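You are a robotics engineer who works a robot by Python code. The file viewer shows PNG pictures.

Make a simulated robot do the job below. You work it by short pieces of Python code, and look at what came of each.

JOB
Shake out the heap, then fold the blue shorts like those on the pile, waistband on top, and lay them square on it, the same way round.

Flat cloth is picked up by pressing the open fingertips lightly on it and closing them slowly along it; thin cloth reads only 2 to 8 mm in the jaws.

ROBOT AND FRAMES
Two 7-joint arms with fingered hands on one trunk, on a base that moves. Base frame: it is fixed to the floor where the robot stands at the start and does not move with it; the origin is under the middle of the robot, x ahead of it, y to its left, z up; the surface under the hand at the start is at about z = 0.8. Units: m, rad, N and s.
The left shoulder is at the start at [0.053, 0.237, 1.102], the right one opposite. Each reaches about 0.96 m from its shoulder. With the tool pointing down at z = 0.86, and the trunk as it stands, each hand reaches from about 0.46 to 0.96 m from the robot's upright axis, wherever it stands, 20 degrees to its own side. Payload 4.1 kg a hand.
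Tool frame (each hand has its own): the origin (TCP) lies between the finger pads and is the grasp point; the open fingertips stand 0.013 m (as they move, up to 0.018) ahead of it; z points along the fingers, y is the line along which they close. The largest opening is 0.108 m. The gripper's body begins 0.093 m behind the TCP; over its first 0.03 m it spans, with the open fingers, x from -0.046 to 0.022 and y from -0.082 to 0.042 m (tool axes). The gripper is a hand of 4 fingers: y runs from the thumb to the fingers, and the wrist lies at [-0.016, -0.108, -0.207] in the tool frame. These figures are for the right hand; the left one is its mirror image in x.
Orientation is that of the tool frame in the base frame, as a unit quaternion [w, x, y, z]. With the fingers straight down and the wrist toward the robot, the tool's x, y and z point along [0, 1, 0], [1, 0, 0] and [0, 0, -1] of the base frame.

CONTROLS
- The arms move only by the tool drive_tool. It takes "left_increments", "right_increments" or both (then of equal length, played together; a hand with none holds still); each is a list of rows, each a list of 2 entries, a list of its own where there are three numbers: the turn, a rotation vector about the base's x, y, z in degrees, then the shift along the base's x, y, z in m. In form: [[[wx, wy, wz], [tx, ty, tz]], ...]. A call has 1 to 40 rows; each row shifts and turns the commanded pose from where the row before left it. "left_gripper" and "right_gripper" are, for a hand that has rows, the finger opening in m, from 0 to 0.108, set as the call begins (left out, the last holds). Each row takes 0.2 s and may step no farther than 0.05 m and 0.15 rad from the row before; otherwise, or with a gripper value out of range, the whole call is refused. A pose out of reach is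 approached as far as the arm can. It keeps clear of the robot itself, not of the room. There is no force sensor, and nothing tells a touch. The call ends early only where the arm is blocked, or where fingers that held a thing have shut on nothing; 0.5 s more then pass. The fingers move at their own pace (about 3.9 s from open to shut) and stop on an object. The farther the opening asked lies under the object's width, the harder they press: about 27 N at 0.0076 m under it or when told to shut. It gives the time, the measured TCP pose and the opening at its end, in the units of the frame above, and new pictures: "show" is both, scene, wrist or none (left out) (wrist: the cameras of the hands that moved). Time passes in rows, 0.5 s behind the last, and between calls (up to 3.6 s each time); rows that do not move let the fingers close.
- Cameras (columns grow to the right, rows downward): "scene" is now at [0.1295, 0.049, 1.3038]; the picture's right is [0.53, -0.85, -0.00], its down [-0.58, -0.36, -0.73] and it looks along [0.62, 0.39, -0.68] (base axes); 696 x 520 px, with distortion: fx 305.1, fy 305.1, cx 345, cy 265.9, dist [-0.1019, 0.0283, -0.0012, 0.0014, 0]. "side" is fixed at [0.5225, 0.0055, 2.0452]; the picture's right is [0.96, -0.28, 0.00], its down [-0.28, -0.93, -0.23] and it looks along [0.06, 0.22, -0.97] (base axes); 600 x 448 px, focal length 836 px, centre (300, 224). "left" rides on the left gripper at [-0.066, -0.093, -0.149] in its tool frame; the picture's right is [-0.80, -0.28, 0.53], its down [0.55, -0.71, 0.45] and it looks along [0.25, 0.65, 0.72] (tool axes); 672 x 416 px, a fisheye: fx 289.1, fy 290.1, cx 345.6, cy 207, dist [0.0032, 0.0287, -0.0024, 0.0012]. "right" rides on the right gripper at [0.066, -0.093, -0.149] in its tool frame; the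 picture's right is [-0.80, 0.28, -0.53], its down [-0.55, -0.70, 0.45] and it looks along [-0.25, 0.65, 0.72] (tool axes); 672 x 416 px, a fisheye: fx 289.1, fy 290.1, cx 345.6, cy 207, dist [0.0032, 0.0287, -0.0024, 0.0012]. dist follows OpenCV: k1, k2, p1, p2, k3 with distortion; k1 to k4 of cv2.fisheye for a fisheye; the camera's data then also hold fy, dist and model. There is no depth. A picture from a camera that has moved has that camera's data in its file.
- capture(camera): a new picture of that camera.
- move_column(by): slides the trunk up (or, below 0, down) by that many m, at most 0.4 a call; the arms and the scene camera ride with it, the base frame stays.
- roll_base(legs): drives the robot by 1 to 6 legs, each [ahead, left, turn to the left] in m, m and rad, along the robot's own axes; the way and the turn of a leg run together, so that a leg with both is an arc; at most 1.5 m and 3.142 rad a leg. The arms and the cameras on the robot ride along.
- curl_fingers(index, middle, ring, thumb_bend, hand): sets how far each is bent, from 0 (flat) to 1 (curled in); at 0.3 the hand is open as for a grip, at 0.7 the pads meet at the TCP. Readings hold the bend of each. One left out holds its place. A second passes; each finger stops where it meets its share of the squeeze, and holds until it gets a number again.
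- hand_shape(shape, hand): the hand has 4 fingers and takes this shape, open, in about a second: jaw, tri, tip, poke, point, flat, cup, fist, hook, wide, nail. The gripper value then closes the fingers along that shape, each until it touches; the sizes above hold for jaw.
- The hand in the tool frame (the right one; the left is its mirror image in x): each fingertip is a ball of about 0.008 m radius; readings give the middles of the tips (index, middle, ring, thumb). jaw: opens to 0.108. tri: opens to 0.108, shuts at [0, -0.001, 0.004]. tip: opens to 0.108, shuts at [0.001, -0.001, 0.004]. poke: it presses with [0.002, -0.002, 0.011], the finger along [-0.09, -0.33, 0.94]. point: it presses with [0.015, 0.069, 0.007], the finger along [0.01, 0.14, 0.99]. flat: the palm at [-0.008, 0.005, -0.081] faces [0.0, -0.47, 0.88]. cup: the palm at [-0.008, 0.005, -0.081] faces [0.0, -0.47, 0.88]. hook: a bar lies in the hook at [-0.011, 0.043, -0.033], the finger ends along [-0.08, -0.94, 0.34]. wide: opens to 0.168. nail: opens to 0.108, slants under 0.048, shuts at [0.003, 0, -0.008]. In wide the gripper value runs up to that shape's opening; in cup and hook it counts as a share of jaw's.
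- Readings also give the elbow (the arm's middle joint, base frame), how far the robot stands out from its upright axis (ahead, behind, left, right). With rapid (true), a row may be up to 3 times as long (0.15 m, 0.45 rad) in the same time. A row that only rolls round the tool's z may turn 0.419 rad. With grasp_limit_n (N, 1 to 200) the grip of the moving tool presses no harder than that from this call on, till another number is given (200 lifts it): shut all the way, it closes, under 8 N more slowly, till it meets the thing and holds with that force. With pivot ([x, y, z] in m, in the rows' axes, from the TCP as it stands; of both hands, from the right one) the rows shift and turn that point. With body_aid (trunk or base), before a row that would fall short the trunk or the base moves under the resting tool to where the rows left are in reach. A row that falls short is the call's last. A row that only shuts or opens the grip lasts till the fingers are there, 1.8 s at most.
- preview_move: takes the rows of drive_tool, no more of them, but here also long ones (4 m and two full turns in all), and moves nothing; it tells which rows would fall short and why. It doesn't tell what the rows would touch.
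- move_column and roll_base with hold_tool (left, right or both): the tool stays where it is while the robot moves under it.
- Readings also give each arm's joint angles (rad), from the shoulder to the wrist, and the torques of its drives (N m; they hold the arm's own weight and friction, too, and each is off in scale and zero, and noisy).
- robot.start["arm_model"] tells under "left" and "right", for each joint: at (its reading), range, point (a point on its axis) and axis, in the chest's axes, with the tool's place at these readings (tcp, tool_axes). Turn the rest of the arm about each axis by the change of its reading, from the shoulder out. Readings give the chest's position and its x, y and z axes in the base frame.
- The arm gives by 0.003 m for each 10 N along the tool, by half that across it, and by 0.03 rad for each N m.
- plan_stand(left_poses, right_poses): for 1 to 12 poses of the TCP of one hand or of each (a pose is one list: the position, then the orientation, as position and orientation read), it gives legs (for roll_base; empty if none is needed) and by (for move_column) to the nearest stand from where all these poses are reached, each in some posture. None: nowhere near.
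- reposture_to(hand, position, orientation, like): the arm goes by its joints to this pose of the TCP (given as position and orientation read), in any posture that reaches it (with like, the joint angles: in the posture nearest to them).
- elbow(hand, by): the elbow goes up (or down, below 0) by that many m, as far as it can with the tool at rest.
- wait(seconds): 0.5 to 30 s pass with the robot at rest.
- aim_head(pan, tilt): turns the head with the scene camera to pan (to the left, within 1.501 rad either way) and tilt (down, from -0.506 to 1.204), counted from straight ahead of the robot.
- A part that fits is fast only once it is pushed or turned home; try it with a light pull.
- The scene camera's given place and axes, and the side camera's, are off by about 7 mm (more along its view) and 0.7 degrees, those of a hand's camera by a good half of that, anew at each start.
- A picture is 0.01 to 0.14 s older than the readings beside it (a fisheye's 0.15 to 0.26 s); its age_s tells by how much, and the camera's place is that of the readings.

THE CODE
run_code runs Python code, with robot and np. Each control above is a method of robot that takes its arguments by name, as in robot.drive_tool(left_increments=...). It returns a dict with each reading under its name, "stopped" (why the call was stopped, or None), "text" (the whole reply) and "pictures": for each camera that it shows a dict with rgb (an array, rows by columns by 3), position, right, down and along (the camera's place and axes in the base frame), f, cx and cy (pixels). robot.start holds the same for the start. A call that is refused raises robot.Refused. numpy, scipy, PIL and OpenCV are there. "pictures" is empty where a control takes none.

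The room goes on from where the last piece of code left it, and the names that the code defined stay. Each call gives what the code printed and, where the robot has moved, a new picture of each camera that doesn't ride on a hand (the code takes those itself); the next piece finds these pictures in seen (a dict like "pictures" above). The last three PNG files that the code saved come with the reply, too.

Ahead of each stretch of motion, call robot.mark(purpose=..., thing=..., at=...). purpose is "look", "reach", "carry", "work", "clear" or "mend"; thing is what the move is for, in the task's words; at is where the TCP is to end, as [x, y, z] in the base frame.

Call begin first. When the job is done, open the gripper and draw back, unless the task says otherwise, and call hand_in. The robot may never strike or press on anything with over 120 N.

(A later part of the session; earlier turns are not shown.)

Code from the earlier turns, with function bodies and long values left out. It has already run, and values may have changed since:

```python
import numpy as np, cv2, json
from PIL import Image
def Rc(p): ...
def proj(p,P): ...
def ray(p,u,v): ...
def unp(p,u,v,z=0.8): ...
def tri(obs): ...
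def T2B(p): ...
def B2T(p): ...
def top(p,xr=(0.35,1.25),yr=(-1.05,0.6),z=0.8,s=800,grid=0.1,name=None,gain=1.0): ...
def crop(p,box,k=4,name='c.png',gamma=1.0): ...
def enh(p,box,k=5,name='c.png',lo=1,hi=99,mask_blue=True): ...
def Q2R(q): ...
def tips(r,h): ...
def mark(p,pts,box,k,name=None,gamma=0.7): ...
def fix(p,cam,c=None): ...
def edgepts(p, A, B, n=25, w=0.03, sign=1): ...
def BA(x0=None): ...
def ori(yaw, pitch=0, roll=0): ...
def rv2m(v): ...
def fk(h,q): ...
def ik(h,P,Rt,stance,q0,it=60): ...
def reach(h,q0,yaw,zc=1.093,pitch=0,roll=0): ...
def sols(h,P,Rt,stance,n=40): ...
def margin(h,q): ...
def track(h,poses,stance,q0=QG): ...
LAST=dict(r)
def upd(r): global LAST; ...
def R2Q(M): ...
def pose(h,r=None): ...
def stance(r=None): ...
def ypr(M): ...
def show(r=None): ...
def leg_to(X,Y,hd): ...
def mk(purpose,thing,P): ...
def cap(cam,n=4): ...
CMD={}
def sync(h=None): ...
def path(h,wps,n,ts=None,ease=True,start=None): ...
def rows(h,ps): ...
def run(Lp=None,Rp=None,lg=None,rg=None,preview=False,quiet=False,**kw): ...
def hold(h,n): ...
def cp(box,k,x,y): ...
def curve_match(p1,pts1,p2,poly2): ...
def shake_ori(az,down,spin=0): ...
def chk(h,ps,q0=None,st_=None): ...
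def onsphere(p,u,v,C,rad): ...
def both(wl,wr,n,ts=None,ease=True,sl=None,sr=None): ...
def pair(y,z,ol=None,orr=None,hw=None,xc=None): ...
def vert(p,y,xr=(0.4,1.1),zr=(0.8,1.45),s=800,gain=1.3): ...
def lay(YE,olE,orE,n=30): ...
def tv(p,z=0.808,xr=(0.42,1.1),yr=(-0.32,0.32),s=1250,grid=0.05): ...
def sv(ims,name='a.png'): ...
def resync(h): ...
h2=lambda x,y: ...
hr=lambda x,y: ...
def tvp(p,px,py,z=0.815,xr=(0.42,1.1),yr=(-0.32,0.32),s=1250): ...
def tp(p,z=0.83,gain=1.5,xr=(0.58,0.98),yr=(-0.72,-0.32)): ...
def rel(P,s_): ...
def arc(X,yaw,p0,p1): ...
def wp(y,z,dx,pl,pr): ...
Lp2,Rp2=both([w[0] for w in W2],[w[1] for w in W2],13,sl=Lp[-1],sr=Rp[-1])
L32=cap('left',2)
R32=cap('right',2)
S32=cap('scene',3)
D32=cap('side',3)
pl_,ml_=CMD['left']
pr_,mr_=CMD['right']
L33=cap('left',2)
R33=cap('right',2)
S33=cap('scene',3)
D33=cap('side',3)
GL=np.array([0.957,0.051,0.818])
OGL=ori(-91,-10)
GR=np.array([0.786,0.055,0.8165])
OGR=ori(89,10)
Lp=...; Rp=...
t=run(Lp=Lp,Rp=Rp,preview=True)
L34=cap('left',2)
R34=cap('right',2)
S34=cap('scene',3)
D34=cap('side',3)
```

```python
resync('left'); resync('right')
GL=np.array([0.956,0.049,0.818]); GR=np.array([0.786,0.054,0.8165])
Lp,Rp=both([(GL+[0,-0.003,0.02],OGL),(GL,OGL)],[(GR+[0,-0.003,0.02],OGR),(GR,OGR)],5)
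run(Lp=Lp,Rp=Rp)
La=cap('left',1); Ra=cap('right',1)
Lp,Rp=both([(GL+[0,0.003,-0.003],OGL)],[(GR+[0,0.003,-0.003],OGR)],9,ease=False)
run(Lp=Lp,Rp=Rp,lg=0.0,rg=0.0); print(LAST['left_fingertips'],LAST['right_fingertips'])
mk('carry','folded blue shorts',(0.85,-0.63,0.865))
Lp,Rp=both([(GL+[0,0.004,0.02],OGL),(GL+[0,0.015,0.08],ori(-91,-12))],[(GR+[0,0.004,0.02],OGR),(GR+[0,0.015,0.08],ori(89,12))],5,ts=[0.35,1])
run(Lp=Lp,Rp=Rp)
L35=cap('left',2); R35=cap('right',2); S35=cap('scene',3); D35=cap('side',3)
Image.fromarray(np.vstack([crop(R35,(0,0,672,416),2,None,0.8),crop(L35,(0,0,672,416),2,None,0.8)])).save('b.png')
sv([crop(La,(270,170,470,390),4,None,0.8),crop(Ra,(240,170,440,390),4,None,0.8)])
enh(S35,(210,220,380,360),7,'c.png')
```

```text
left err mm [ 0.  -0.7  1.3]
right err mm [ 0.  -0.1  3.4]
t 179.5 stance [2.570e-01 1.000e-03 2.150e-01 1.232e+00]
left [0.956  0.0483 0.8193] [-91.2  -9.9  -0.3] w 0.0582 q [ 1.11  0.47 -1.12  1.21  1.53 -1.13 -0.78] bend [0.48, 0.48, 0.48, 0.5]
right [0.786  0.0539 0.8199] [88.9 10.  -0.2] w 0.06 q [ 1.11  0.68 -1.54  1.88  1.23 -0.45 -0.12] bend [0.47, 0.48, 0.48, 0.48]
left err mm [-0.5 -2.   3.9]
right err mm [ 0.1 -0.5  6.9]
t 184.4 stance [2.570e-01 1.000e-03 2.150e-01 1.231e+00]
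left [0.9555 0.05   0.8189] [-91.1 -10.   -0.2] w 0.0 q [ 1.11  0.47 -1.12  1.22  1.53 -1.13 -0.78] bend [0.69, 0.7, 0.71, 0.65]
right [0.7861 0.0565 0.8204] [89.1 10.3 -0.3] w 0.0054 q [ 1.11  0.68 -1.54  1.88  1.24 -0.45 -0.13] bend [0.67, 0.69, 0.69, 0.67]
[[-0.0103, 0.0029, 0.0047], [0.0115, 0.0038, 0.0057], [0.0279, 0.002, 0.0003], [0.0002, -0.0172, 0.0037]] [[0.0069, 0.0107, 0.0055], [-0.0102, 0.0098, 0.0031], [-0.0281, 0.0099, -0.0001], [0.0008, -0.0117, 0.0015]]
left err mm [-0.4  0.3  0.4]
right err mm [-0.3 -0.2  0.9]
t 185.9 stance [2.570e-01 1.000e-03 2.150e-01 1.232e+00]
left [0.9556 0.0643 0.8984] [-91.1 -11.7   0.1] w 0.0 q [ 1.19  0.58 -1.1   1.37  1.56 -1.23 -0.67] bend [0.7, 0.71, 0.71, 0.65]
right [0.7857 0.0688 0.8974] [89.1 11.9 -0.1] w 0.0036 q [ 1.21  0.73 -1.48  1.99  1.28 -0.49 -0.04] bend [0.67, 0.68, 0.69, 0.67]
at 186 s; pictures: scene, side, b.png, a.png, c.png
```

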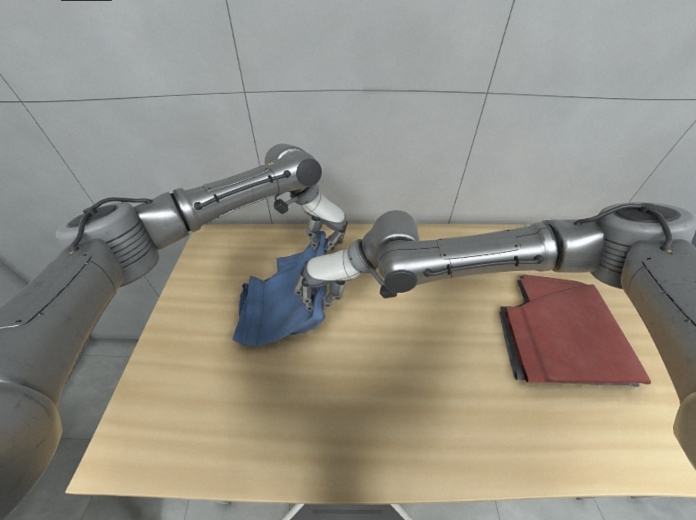

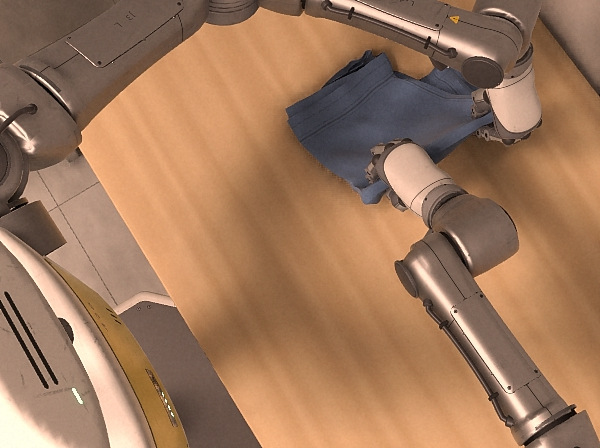

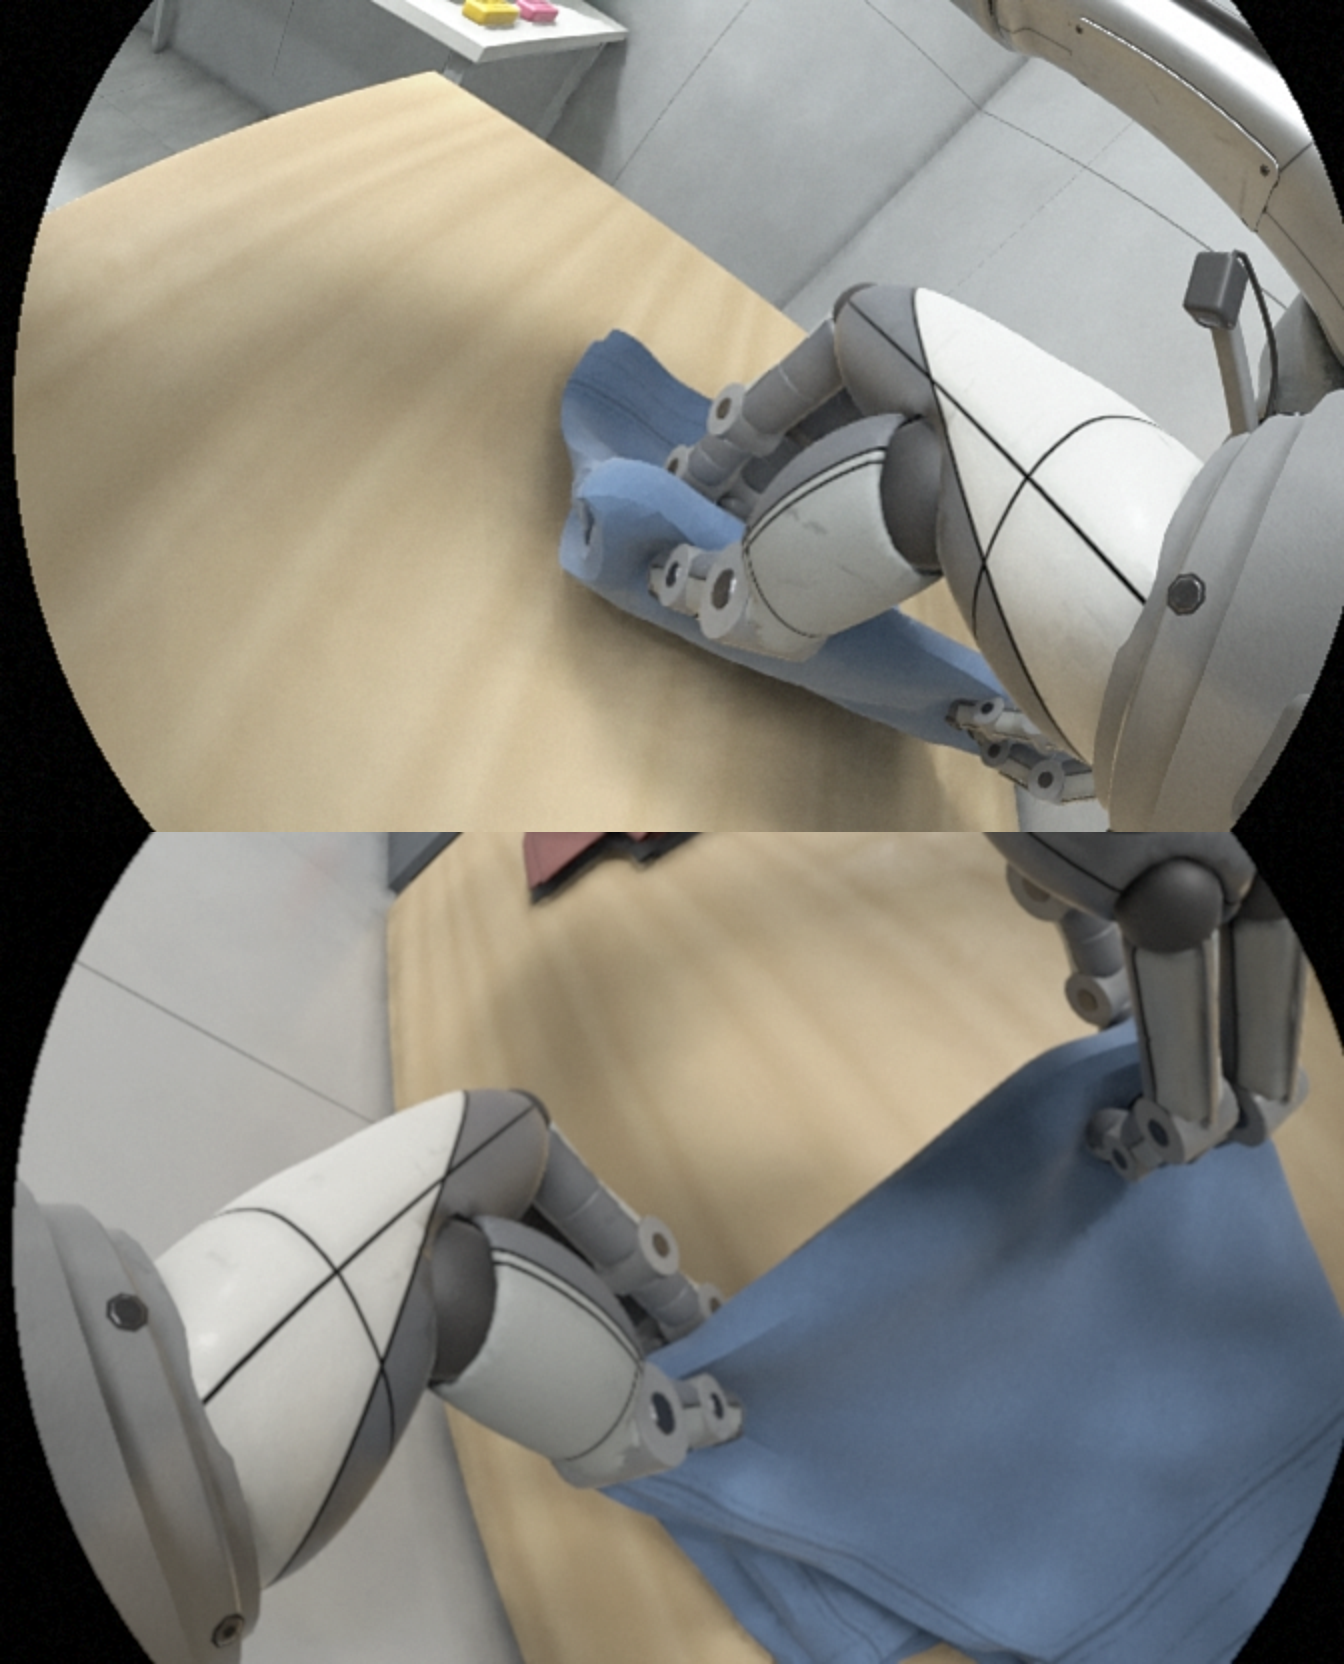

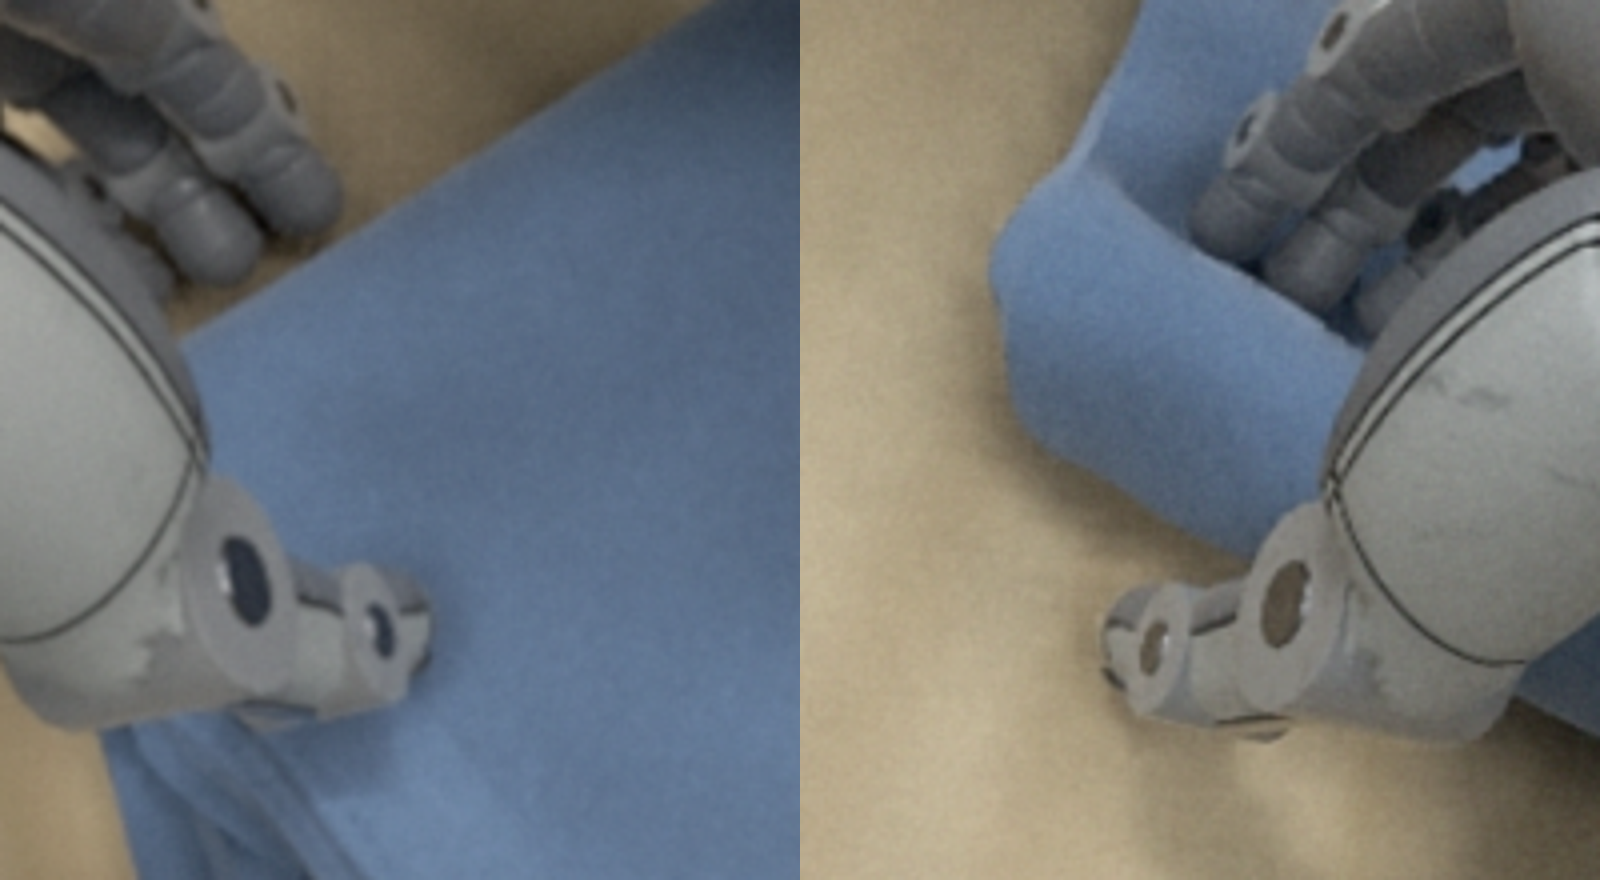

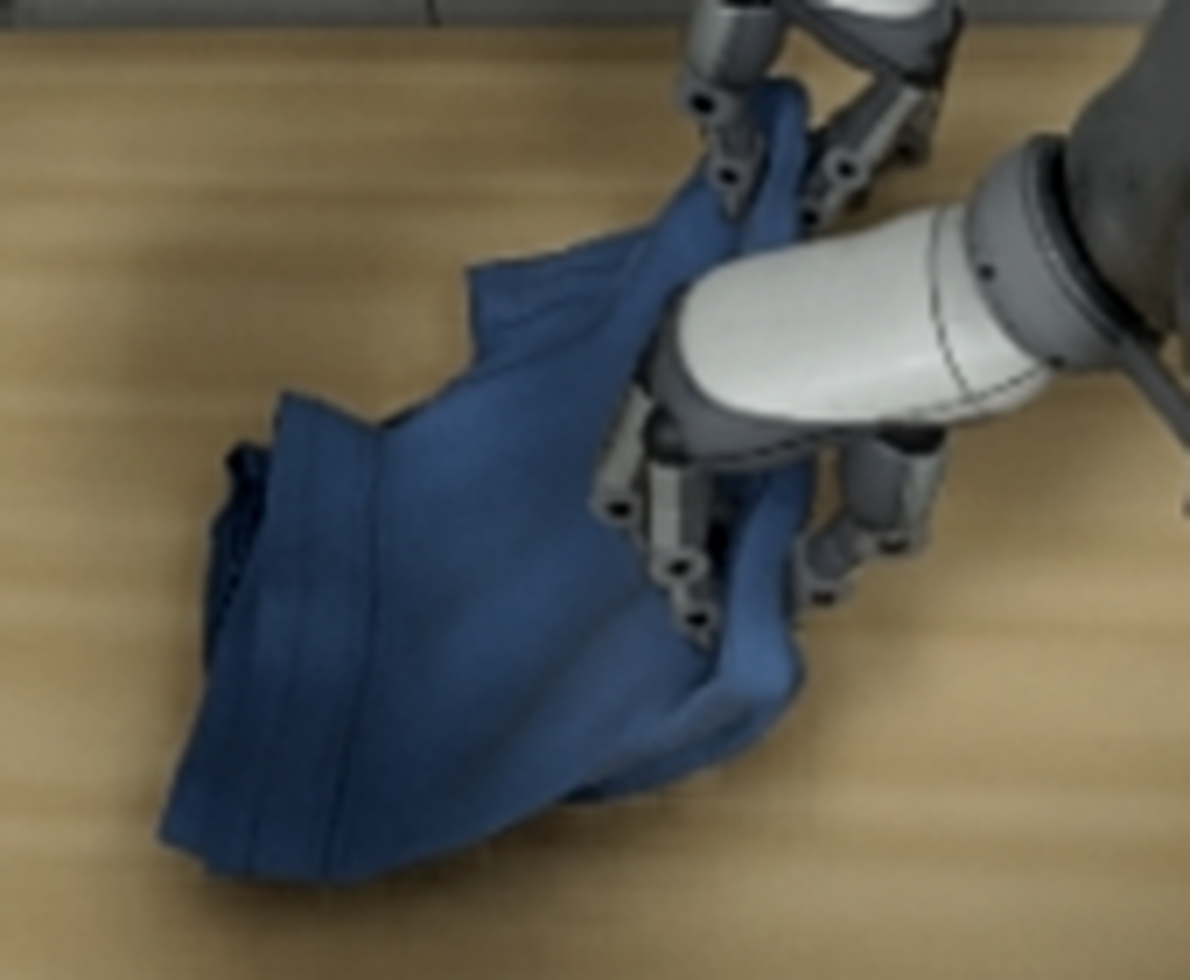

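```python
import inspect
show()
print(CMD)
```

```text
t 185.9 stance [2.570e-01 1.000e-03 2.150e-01 1.232e+00]
left [0.9556 0.0643 0.8984] [-91.1 -11.7   0.1] w 0.0 q [ 1.19  0.58 -1.1   1.37  1.56 -1.23 -0.67] bend [0.7, 0.71, 0.71, 0.65]
right [0.7857 0.0688 0.8974] [89.1 11.9 -0.1] w 0.0036 q [ 1.21  0.73 -1.48  1.99  1.28 -0.49 -0.04] bend [0.67, 0.68, 0.69, 0.67]
{'left': (array([0.956, 0.064, 0.898]), array([[ 9.99847695e-01, -1.70710295e-02,  3.62855933e-03],
       [-1.74524064e-02, -9.77998624e-01,  2.07880025e-01],
       [ 4.33680869e-19, -2.07911691e-01, -9.78147601e-01]])), 'right': (array([0.786 , 0.069 , 0.8965]), array([[-9.99847695e-01,  1.70710295e-02,  3.62855933e-03],
       [ 1.74524064e-02,  9.77998624e-01,  2.07880025e-01],
       [-4.33680869e-19,  2.07911691e-01, -9.78147601e-01]]))}
at 186 s; pictures: none, as the robot has not moved
```

```python
ps=cap('scene'); pl=cap('left'); pr=cap('right'); pS=cap('side')
sv([ps['rgb'],pS['rgb']],'a.png'); sv([enh(pl['rgb']) if False else pl['rgb'],pr['rgb']],'b.png')
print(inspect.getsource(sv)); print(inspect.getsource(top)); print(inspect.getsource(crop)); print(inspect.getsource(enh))
```

```text
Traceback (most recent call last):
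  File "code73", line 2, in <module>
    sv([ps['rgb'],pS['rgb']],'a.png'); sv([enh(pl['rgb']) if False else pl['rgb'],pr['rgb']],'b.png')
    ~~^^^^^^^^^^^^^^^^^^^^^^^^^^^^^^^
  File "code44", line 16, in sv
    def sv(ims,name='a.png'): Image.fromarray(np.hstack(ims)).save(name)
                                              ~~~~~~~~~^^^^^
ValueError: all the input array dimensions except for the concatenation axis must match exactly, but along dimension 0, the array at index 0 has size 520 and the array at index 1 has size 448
at 186 s; pictures: none, as the robot has not moved
```

```python
sv([ps['rgb']],'a.png'); sv([pl['rgb'],pr['rgb']],'b.png'); sv([pS['rgb']],'c.png')
```

```text
at 186 s; pictures: a.png, b.png, c.png
```

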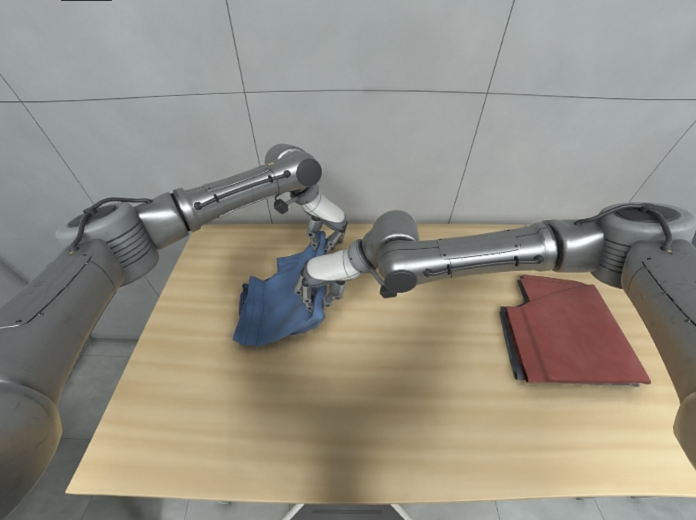

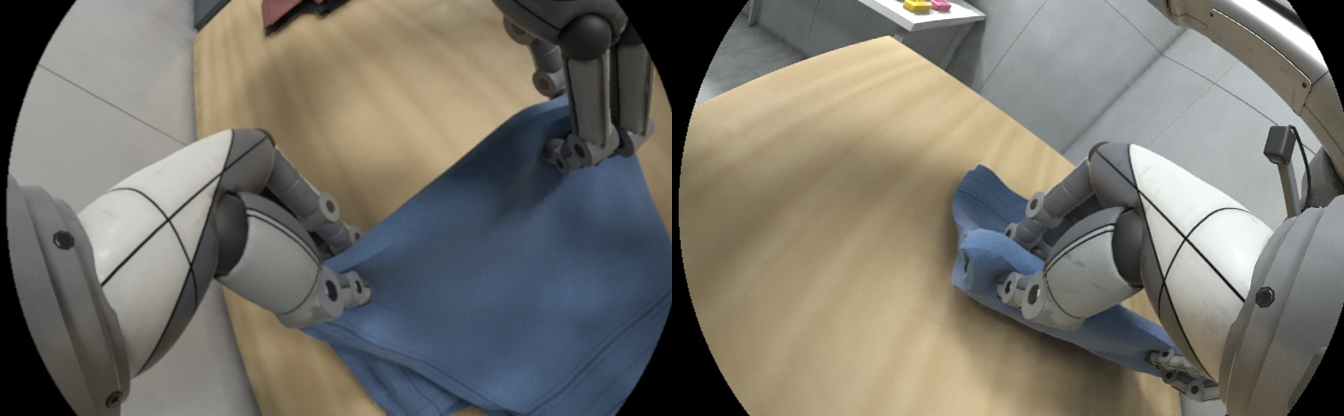

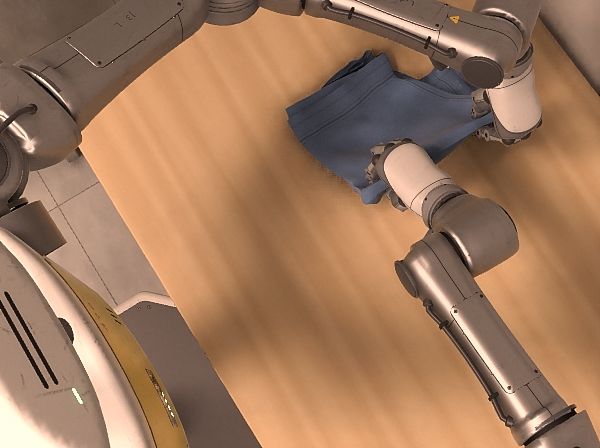

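```python
FR=np.array([0.6785,-0.613]); FL=np.array([0.8476,-0.631])
def lay_wps(FL,FR,zf=0.86):
    offs=[(0.215,1.035),(0.14,0.97),(0.07,0.905),(0.025,0.868),(0.0,zf)]
    u=np.array([np.sin(np.radians(3.8)),np.cos(np.radians(3.8))])
    pit=[14,18,22,24,24]
    wl=[(np.r_[FL+u*d,z],ori(-95,-min(p,18))) for (d,z),p in zip(offs,pit)]
    wr=[(np.r_[FR+u*d,z],ori(85,p)) for (d,z),p in zip(offs,pit)]
    return wl,wr
u=np.array([np.sin(np.radians(3.8)),np.cos(np.radians(3.8))])
for (SX,SY) in [(0.20,-0.52),(0.17,-0.50),(0.17,-0.46),(0.19,-0.44)]:
    st0=stance(); d=np.array([SX-st0[0],SY-st0[1]])
    TL=np.r_[FL+u*0.31-d,1.11]; TR=np.r_[FR+u*0.31-d,1.11]
    Lp,Rp=both([(TL,ori(-95,-12))],[(TR,ori(85,12))],14)
    print('stance',SX,SY,TL.round(3),TR.round(3))
    a=chk('left',Lp); b=chk('right',Rp)
    st1=np.array([SX,SY,0,st0[3]])
    wl,wr=lay_wps(FL,FR)
    L2,R2=both(wl,wr,20,sl=(TL+np.r_[d,0],ori(-95,-12)),sr=(TR+np.r_[d,0],ori(85,12)))
    chk('left',L2,a[-1][2],st1); chk('right',R2,b[-1][2],st1)
```

```text
stance 0.2 -0.52 [0.925 0.199 1.11 ] [0.756 0.217 1.11 ]
left err 0.000 margin 0.46 q_end [ 1.34  0.93 -0.91  1.53  1.87 -1.54 -0.75] elbow [0.66 0.45 1.26] wrist [0.94 0.26 1.33]
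right err 0.000 margin 0.49 q_end [ 1.56  0.5  -1.27  1.96  1.31 -0.75  0.42] elbow [ 0.73 -0.27  1.27] wrist [0.76 0.07 1.29]
Traceback (most recent call last):
  File "code75", line 19, in <module>
    chk('left',L2,a[-1][2],st1); chk('right',R2,b[-1][2],st1)
    ~~~^^^^^^^^^^^^^^^^^^^^^^^^
  File "code23", line 7, in chk
    a=track(h,ps,st_ or stance(),np.array(q0 if q0 is not None else LAST[h+'_joint angles']))
                 ^^^^^^^^^^^^^^^
ValueError: The truth value of an array with more than one element is ambiguous. Use a.any() or a.all()
at 186 s; pictures: none, as the robot has not moved
```

```python
for (SX,SY) in [(0.20,-0.52),(0.17,-0.50),(0.17,-0.46),(0.19,-0.44)]:
    st0=stance(); d=np.array([SX-st0[0],SY-st0[1]])
    TL=np.r_[FL+u*0.31-d,1.11]; TR=np.r_[FR+u*0.31-d,1.11]
    Lp,Rp=both([(TL,ori(-95,-12))],[(TR,ori(85,12))],14)
    print('stance',SX,SY,TL.round(3),TR.round(3))
    a=chk('left',Lp); b=chk('right',Rp)
    st1=(SX,SY,0,st0[3])
    wl,wr=lay_wps(FL,FR)
    L2,R2=both(wl,wr,20,sl=(TL+np.r_[d,0],ori(-95,-12)),sr=(TR+np.r_[d,0],ori(85,12)))
    chk('left',L2,a[-1][2],st1); chk('right',R2,b[-1][2],st1)
```

```text
stance 0.2 -0.52 [0.925 0.199 1.11 ] [0.756 0.217 1.11 ]
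left err 0.000 margin 0.46 q_end [ 1.34  0.93 -0.91  1.53  1.87 -1.54 -0.75] elbow [0.66 0.45 1.26] wrist [0.94 0.26 1.33]
right err 0.000 margin 0.49 q_end [ 1.56  0.5  -1.27  1.96  1.31 -0.75  0.42] elbow [ 0.73 -0.27  1.27] wrist [0.76 0.07 1.29]
left err 0.000 margin 0.48 q_end [ 1.28  0.19 -1.24  1.16  1.43 -1.2  -0.51] elbow [ 0.65 -0.33  1.14] wrist [ 0.86 -0.59  1.09]
right err 0.000 margin 0.28 q_end [ 1.35  1.08 -2.09  2.13  1.16  0.25 -0.08] elbow [ 0.57 -1.02  1.25] wrist [ 0.68 -0.8   1.01]
stance 0.17 -0.5 [0.955 0.179 1.11 ] [0.786 0.197 1.11 ]
left err 0.000 margin 0.45 q_end [ 1.39  0.83 -0.93  1.38  1.84 -1.56 -0.8 ] elbow [0.68 0.41 1.26] wrist [0.97 0.24 1.33]
right err 0.000 margin 0.52 q_end [ 1.57  0.55 -1.28  1.91  1.42 -0.71  0.29] elbow [ 0.72 -0.29  1.28] wrist [0.79 0.05 1.29]
left err 0.000 margin 0.46 q_end [ 1.34  0.06 -1.22  0.86  1.5  -1.2  -0.67] elbow [ 0.62 -0.36  1.15] wrist [ 0.86 -0.59  1.09]
right err 0.000 margin 0.35 q_end [ 0.8   1.1  -1.16  2.03  2.   -0.47 -0.96] elbow [ 0.47 -1.04  1.13] wrist [ 0.68 -0.8   1.01]
stance 0.17 -0.46 [0.955 0.139 1.11 ] [0.786 0.157 1.11 ]
left err 0.000 margin 0.47 q_end [ 1.41  0.77 -0.94  1.38  1.82 -1.54 -0.74] elbow [0.7  0.39 1.26] wrist [0.97 0.2  1.33]
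right err 0.000 margin 0.49 q_end [ 1.55  0.65 -1.28  1.99  1.46 -0.7   0.26] elbow [ 0.72 -0.33  1.29] wrist [0.79 0.01 1.29]
left err 0.000 margin 0.27 q_end [ 1.42 -0.13 -1.19  0.54  1.54 -1.19 -0.8 ] elbow [ 0.59 -0.39  1.16] wrist [ 0.86 -0.59  1.09]
right err 0.000 margin 0.32 q_end [ 0.72  1.15 -1.05  1.99  2.11 -0.57 -1.1 ] elbow [ 0.44 -1.01  1.13] wrist [ 0.68 -0.8   1.01]
stance 0.19 -0.44 [0.935 0.119 1.11 ] [0.766 0.137 1.11 ]
left err 0.000 margin 0.49 q_end [ 1.41  0.78 -0.94  1.48  1.82 -1.51 -0.66] elbow [0.69 0.39 1.26] wrist [0.95 0.18 1.33]
right err 0.000 margin 0.42 q_end [ 1.53  0.71 -1.27  2.09  1.41 -0.7   0.32] elbow [ 0.71 -0.35  1.28] wrist [ 0.77 -0.01  1.29]
left err 0.000 margin 0.29 q_end [ 1.4  -0.11 -1.22  0.68  1.51 -1.18 -0.68] elbow [ 0.62 -0.36  1.15] wrist [ 0.86 -0.59  1.09]
right err 0.000 margin 0.25 q_end [ 0.68  1.21 -1.04  2.04  2.16 -0.57 -1.16] elbow [ 0.44 -1.01  1.14] wrist [ 0.68 -0.8   1.01]
at 186 s; pictures: none, as the robot has not moved
```

```python
SX,SY=0.18,-0.52
st0=stance(); d=np.array([SX-st0[0],SY-st0[1]])
TL=np.r_[FL+u*0.30-d,1.115]; TR=np.r_[FR+u*0.30-d,1.115]
Lp,Rp=both([(TL,ori(-95,-12))],[(TR,ori(85,12))],12)
t=run(Lp,Rp,preview=True)
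if t.count('every row is in reach')>=1 and 'short' not in t:
    mk('carry','blue shorts',np.r_[(FL+FR)/2,0.86])
    run(Lp,Rp)
    ps=cap('scene'); pl=cap('left'); pr=cap('right'); pS=cap('side')
    sv([ps['rgb']],'a.png'); sv([pl['rgb'],pr['rgb']],'b.png'); sv([pS['rgb']],'c.png')
```

```text
left_increments max step 0.027 max turn 0.007 n 12
right_increments max step 0.028 max turn 0.007 n 12
every row is in reach
left err mm [0.2 1.1 0.5]
right err mm [-0.4 -0.2  0.1]
t 189.7 stance [2.57e-01 1.00e-03 2.15e-01 1.23e+00]
left [0.9444 0.1901 1.1155] [-94.8 -11.7  -0. ] w 0.0 q [ 1.39  0.9  -0.92  1.48  1.87 -1.55 -0.76] bend [0.7, 0.71, 0.71, 0.65]
right [0.7747 0.2068 1.1151] [84.9 11.9 -0.2] w 0.0036 q [ 1.58  0.53 -1.26  1.95  1.36 -0.74  0.37] bend [0.67, 0.68, 0.69, 0.67]
at 192 s; pictures: scene, side, a.png, b.png, c.png
```

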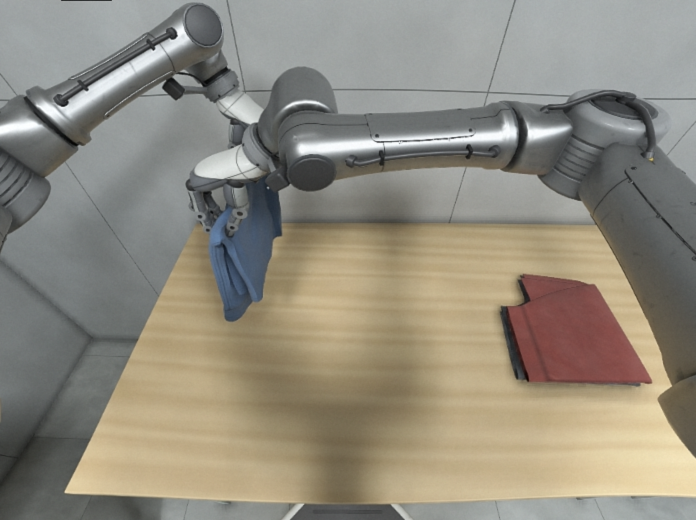

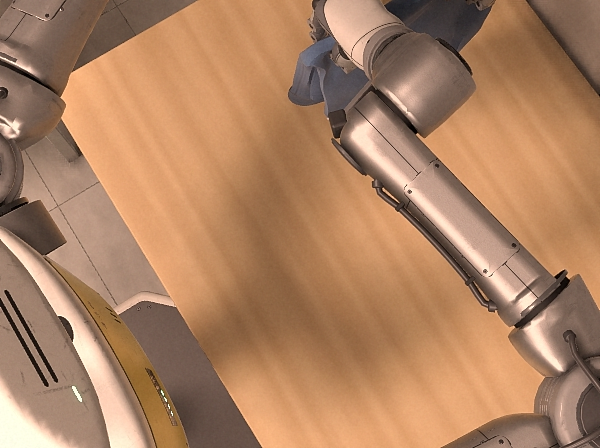

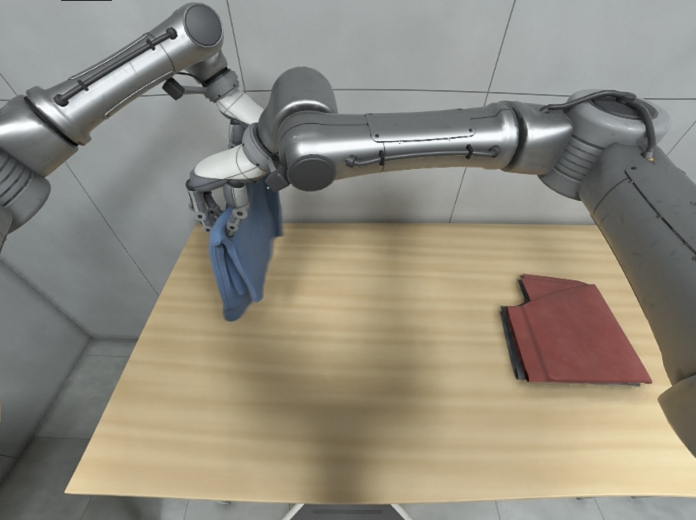

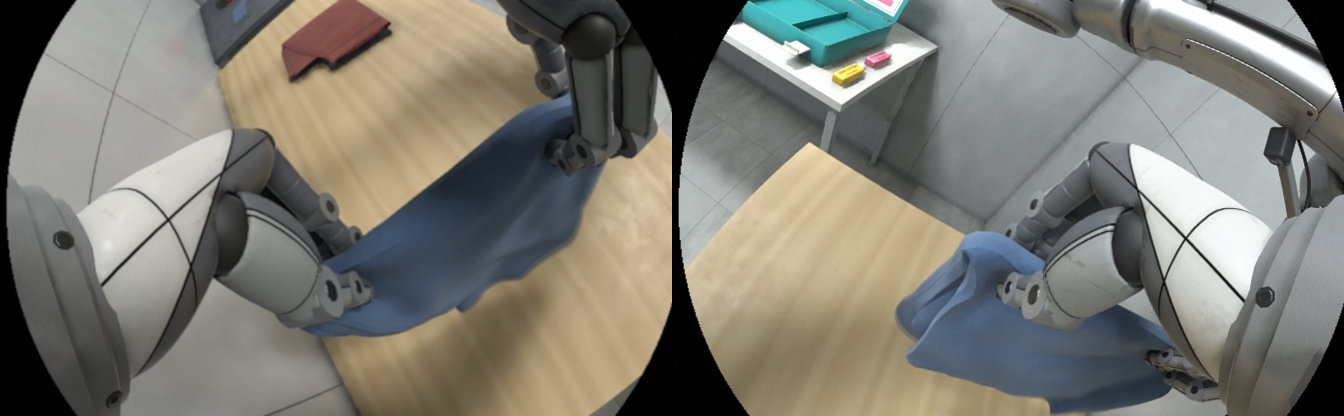

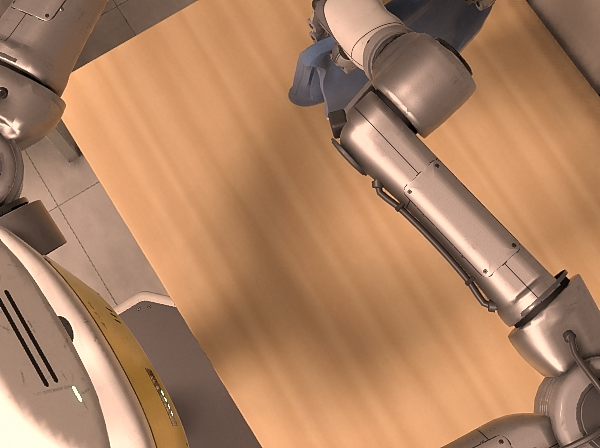

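```python
a=enh(ps,(180,160,320,340),k=5,name=None); b=enh(pr,(200,200,400,380),k=5,name=None)
sv([a,b],'a.png')
crop(pl,(160,0,460,120),k=4,name='b.png',gamma=0.7)
X,e=tri([(ps,232,321),(pS,293,99)]); print(B2T(X).round(3),e)
X,e=tri([(ps,232,321),(pr,226,322)]); print(B2T(X).round(3),e)
X,e=tri([(ps,259,302),(pr,236,360)]); print(B2T(X).round(3),e)
for uv in [(218,66),(200,5),(285,5)]:
    print(uv,B2T(unp(pl,*uv,z=0.8)).round(2),B2T(unp(pl,*uv,z=0.0)).round(2))
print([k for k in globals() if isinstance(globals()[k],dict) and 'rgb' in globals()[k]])
```

```text
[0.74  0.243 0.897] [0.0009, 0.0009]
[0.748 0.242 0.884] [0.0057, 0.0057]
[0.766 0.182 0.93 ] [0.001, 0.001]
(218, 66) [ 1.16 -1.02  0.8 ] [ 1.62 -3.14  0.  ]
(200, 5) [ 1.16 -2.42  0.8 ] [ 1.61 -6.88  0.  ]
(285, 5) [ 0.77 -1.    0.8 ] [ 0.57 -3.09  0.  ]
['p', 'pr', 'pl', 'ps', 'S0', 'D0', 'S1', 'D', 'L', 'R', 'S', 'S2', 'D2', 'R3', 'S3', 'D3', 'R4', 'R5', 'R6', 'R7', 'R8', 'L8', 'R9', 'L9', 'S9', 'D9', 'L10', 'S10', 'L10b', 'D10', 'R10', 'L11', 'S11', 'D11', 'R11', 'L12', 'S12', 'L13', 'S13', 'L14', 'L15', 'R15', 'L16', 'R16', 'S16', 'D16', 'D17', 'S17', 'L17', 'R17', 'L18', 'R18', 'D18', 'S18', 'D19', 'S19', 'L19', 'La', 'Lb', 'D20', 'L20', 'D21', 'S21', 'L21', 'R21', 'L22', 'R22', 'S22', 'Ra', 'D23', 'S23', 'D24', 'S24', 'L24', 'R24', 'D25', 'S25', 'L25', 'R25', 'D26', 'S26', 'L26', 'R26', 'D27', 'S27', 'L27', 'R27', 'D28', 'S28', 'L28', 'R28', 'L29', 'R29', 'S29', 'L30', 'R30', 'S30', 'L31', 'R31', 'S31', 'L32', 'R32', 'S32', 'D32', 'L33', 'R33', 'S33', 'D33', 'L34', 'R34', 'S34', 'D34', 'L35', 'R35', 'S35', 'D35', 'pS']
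at 192 s; pictures: a.png, b.png
```

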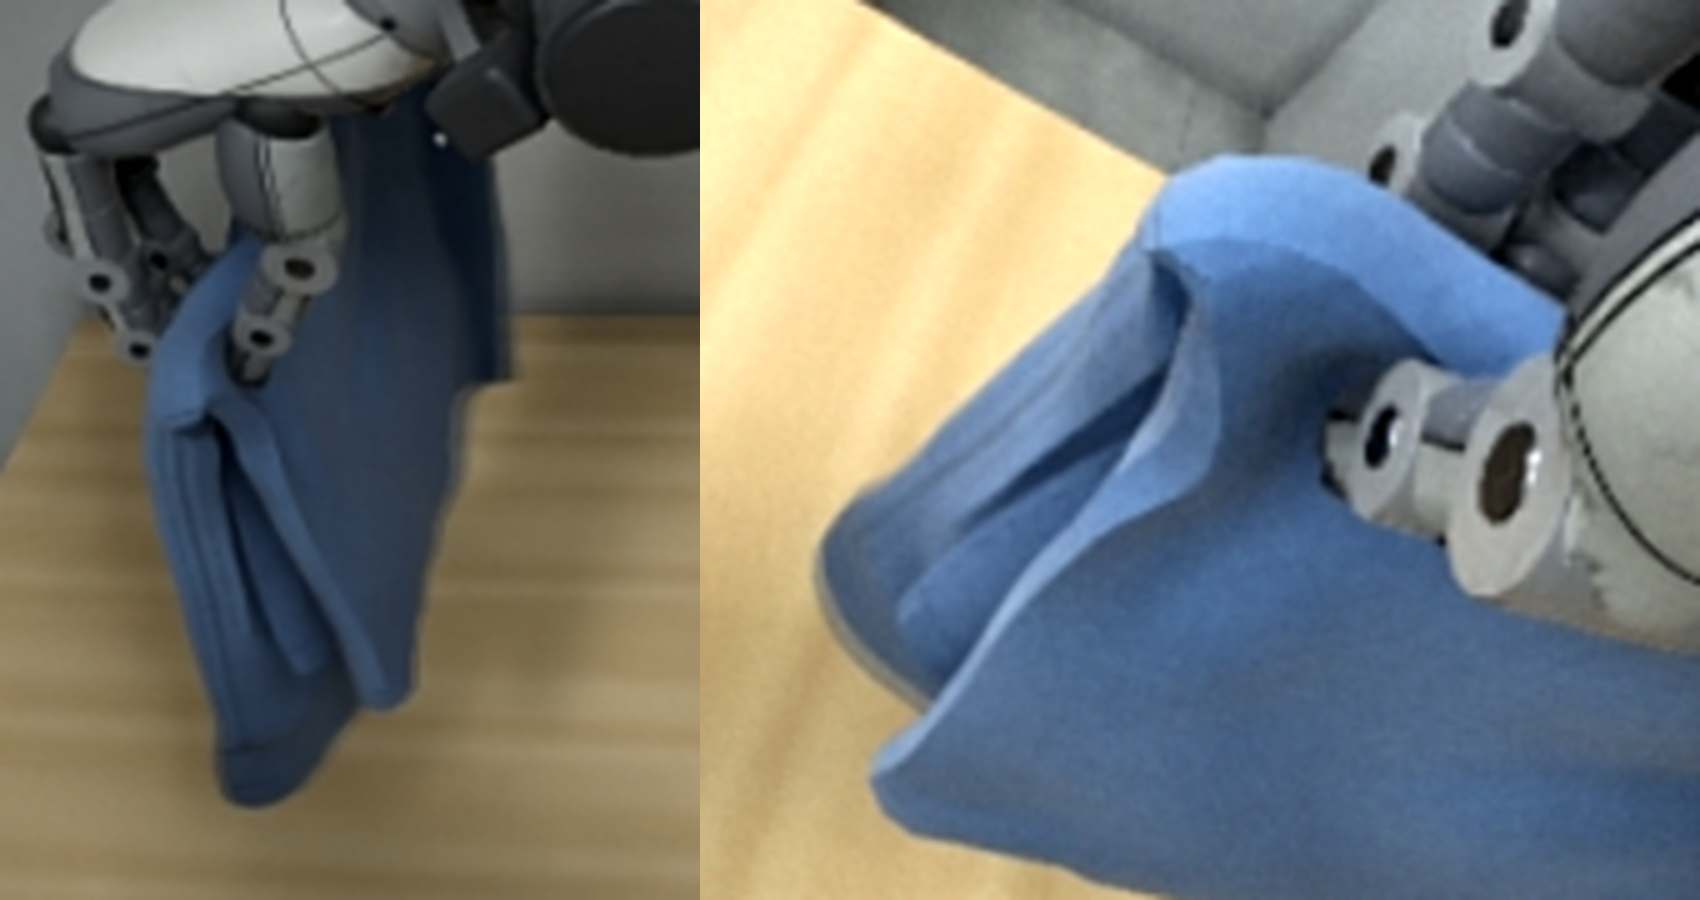

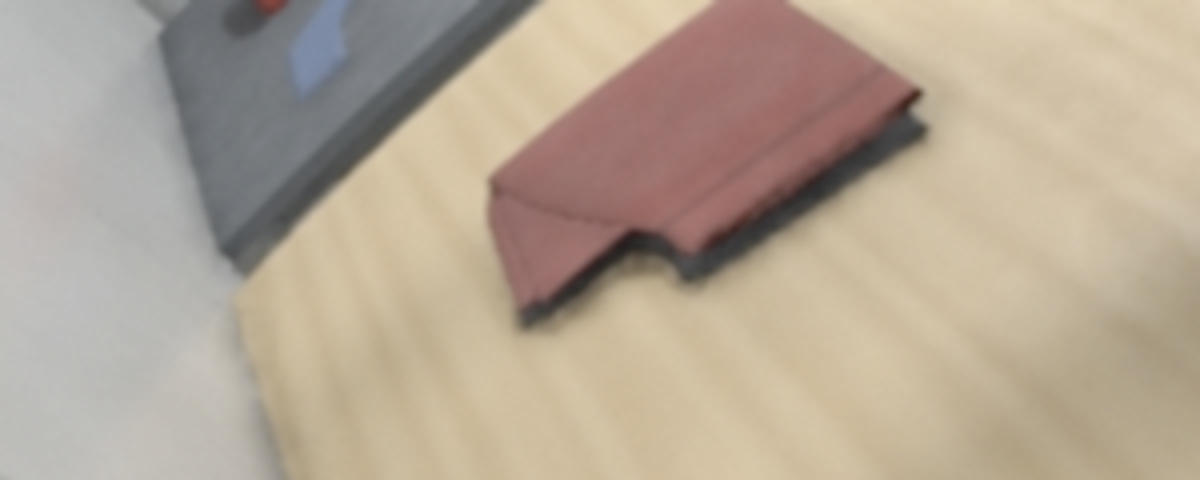

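```python
leg=leg_to(SX,SY,0); print(leg)
r=upd(robot.roll_base(legs=[leg])); sync(); show()
S36=cap('scene'); L36=cap('left'); R36=cap('right')
sv([S36['rgb']],'a.png'); sv([L36['rgb'],R36['rgb']],'b.png'); sv([tp(S36),tp(L36)],'c.png')
```

```text
[-0.07770309495409557, -0.520517542366215, -0.003747319680907246]
t 195.9 stance [ 0.179 -0.531 -0.53   1.23 ]
left [ 0.8671 -0.3416  1.1154] [-95.1 -11.8   0.1] w 0.0 q [ 1.39  0.9  -0.92  1.48  1.87 -1.55 -0.76] bend [0.7, 0.71, 0.71, 0.65]
right [ 0.6978 -0.3241  1.1152] [84.6 11.9 -0.2] w 0.0036 q [ 1.58  0.53 -1.26  1.95  1.37 -0.74  0.37] bend [0.67, 0.68, 0.69, 0.67]
at 198 s; pictures: scene, side, a.png, b.png, c.png
```

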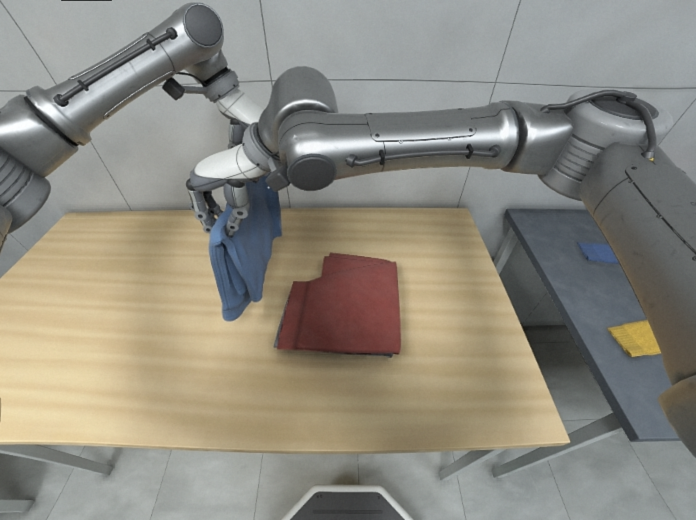

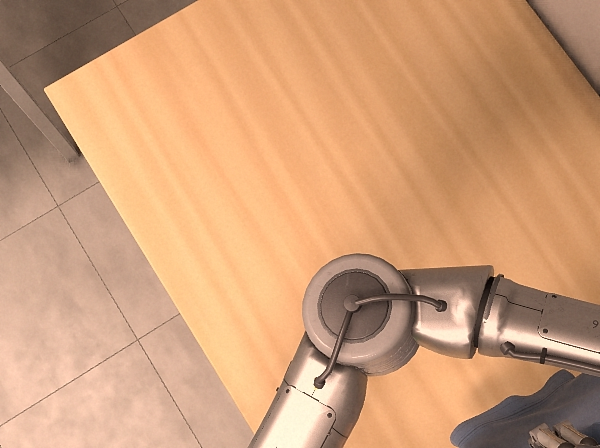

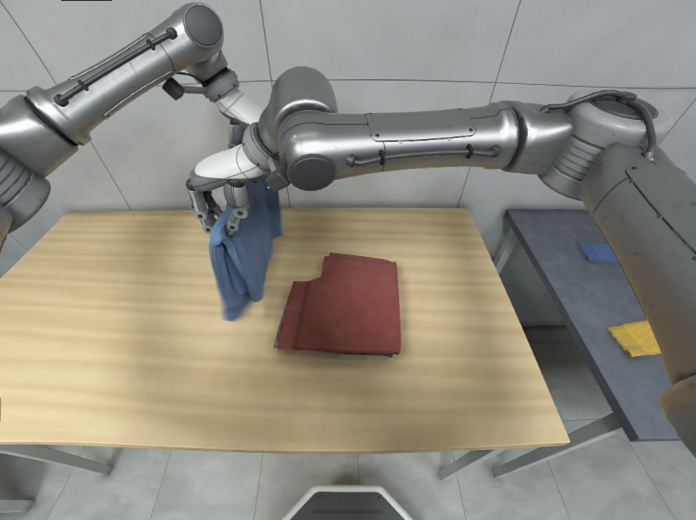

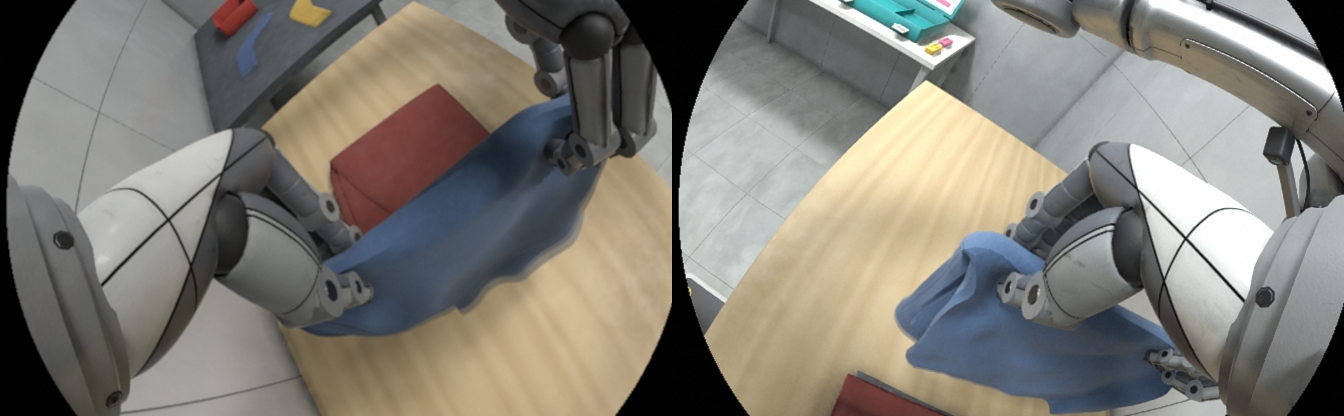

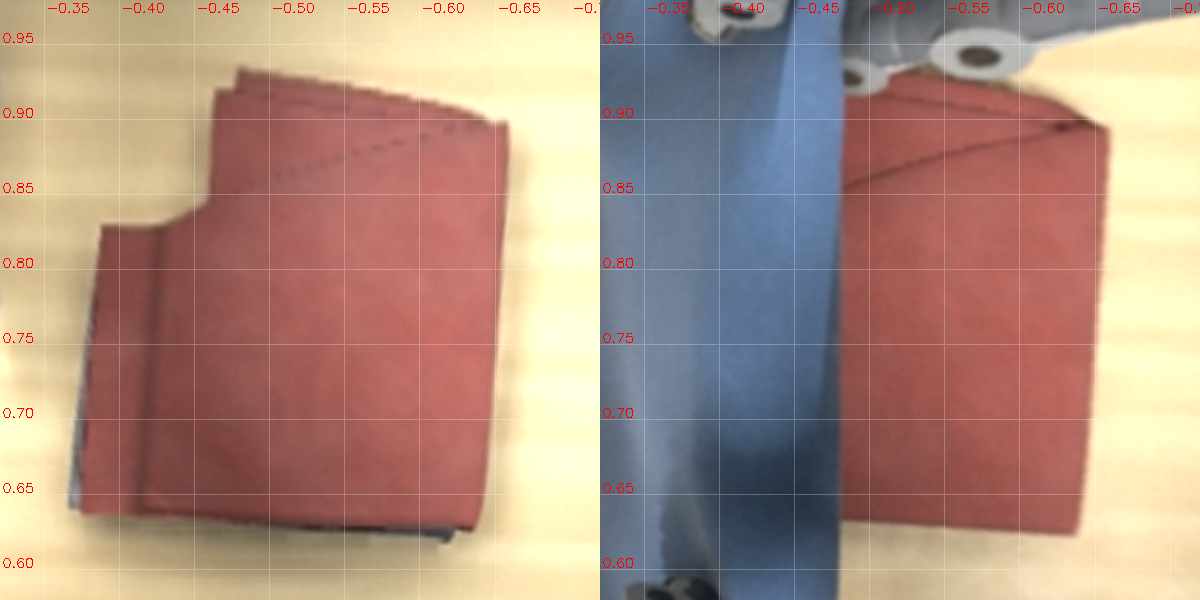

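```python
a=crop(S36,(260,240,420,370),k=5,name=None,gamma=0.7); b=crop(L36,(320,70,480,200),k=5,name=None,gamma=0.7)
sv([a,b],'a.png')
for o in [[(S36,400,353),(L36,436.5,84.5)],[(S36,396.5,262.5),(L36,331,161)],[(S36,280,348),(R36,176,375)]]:
    X,e=tri(o); print(B2T(X).round(4),e)
def lw(offs,FL,FR):
    wl=[(np.r_[FL+u*d,z],ori(-95,-min(p,18))) for d,z,p in offs]
    wr=[(np.r_[FR+u*d,z],ori(85,p)) for d,z,p in offs]
    return wl,wr
wl,wr=lw([(0.268,1.05,12),(0.24,1.015,12),(0.185,0.993,13),(0.125,0.962,17)],FL,FR)
Lp,Rp=both(wl,wr,16)
t=run(Lp,Rp,preview=True)
print(np.array([p[0] for p in Rp]).round(3))
```

```text
[ 0.627  -0.6384  0.829 ] [0.0013, 0.0013]
[ 0.8934 -0.6601  0.8283] [0.0023, 0.0023]
[ 0.6406 -0.3779  0.826 ] [0.0023, 0.0023]
left_increments max step 0.02 max turn 0.017 n 16
right_increments max step 0.02 max turn 0.017 n 16
every row is in reach
[[ 0.698 -0.325  1.106]
 [ 0.698 -0.328  1.095]
 [ 0.697 -0.332  1.082]
 [ 0.697 -0.337  1.069]
 [ 0.696 -0.344  1.054]
 [ 0.696 -0.352  1.038]
 [ 0.695 -0.364  1.023]
 [ 0.694 -0.379  1.012]
 [ 0.693 -0.396  1.004]
 [ 0.692 -0.415  0.998]
 [ 0.691 -0.431  0.992]
 [ 0.69  -0.446  0.985]
 [ 0.689 -0.46   0.978]
 [ 0.688 -0.471  0.972]
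 [ 0.687 -0.481  0.966]
 [ 0.687 -0.488  0.962]]
at 198 s; pictures: scene, side, a.png
```

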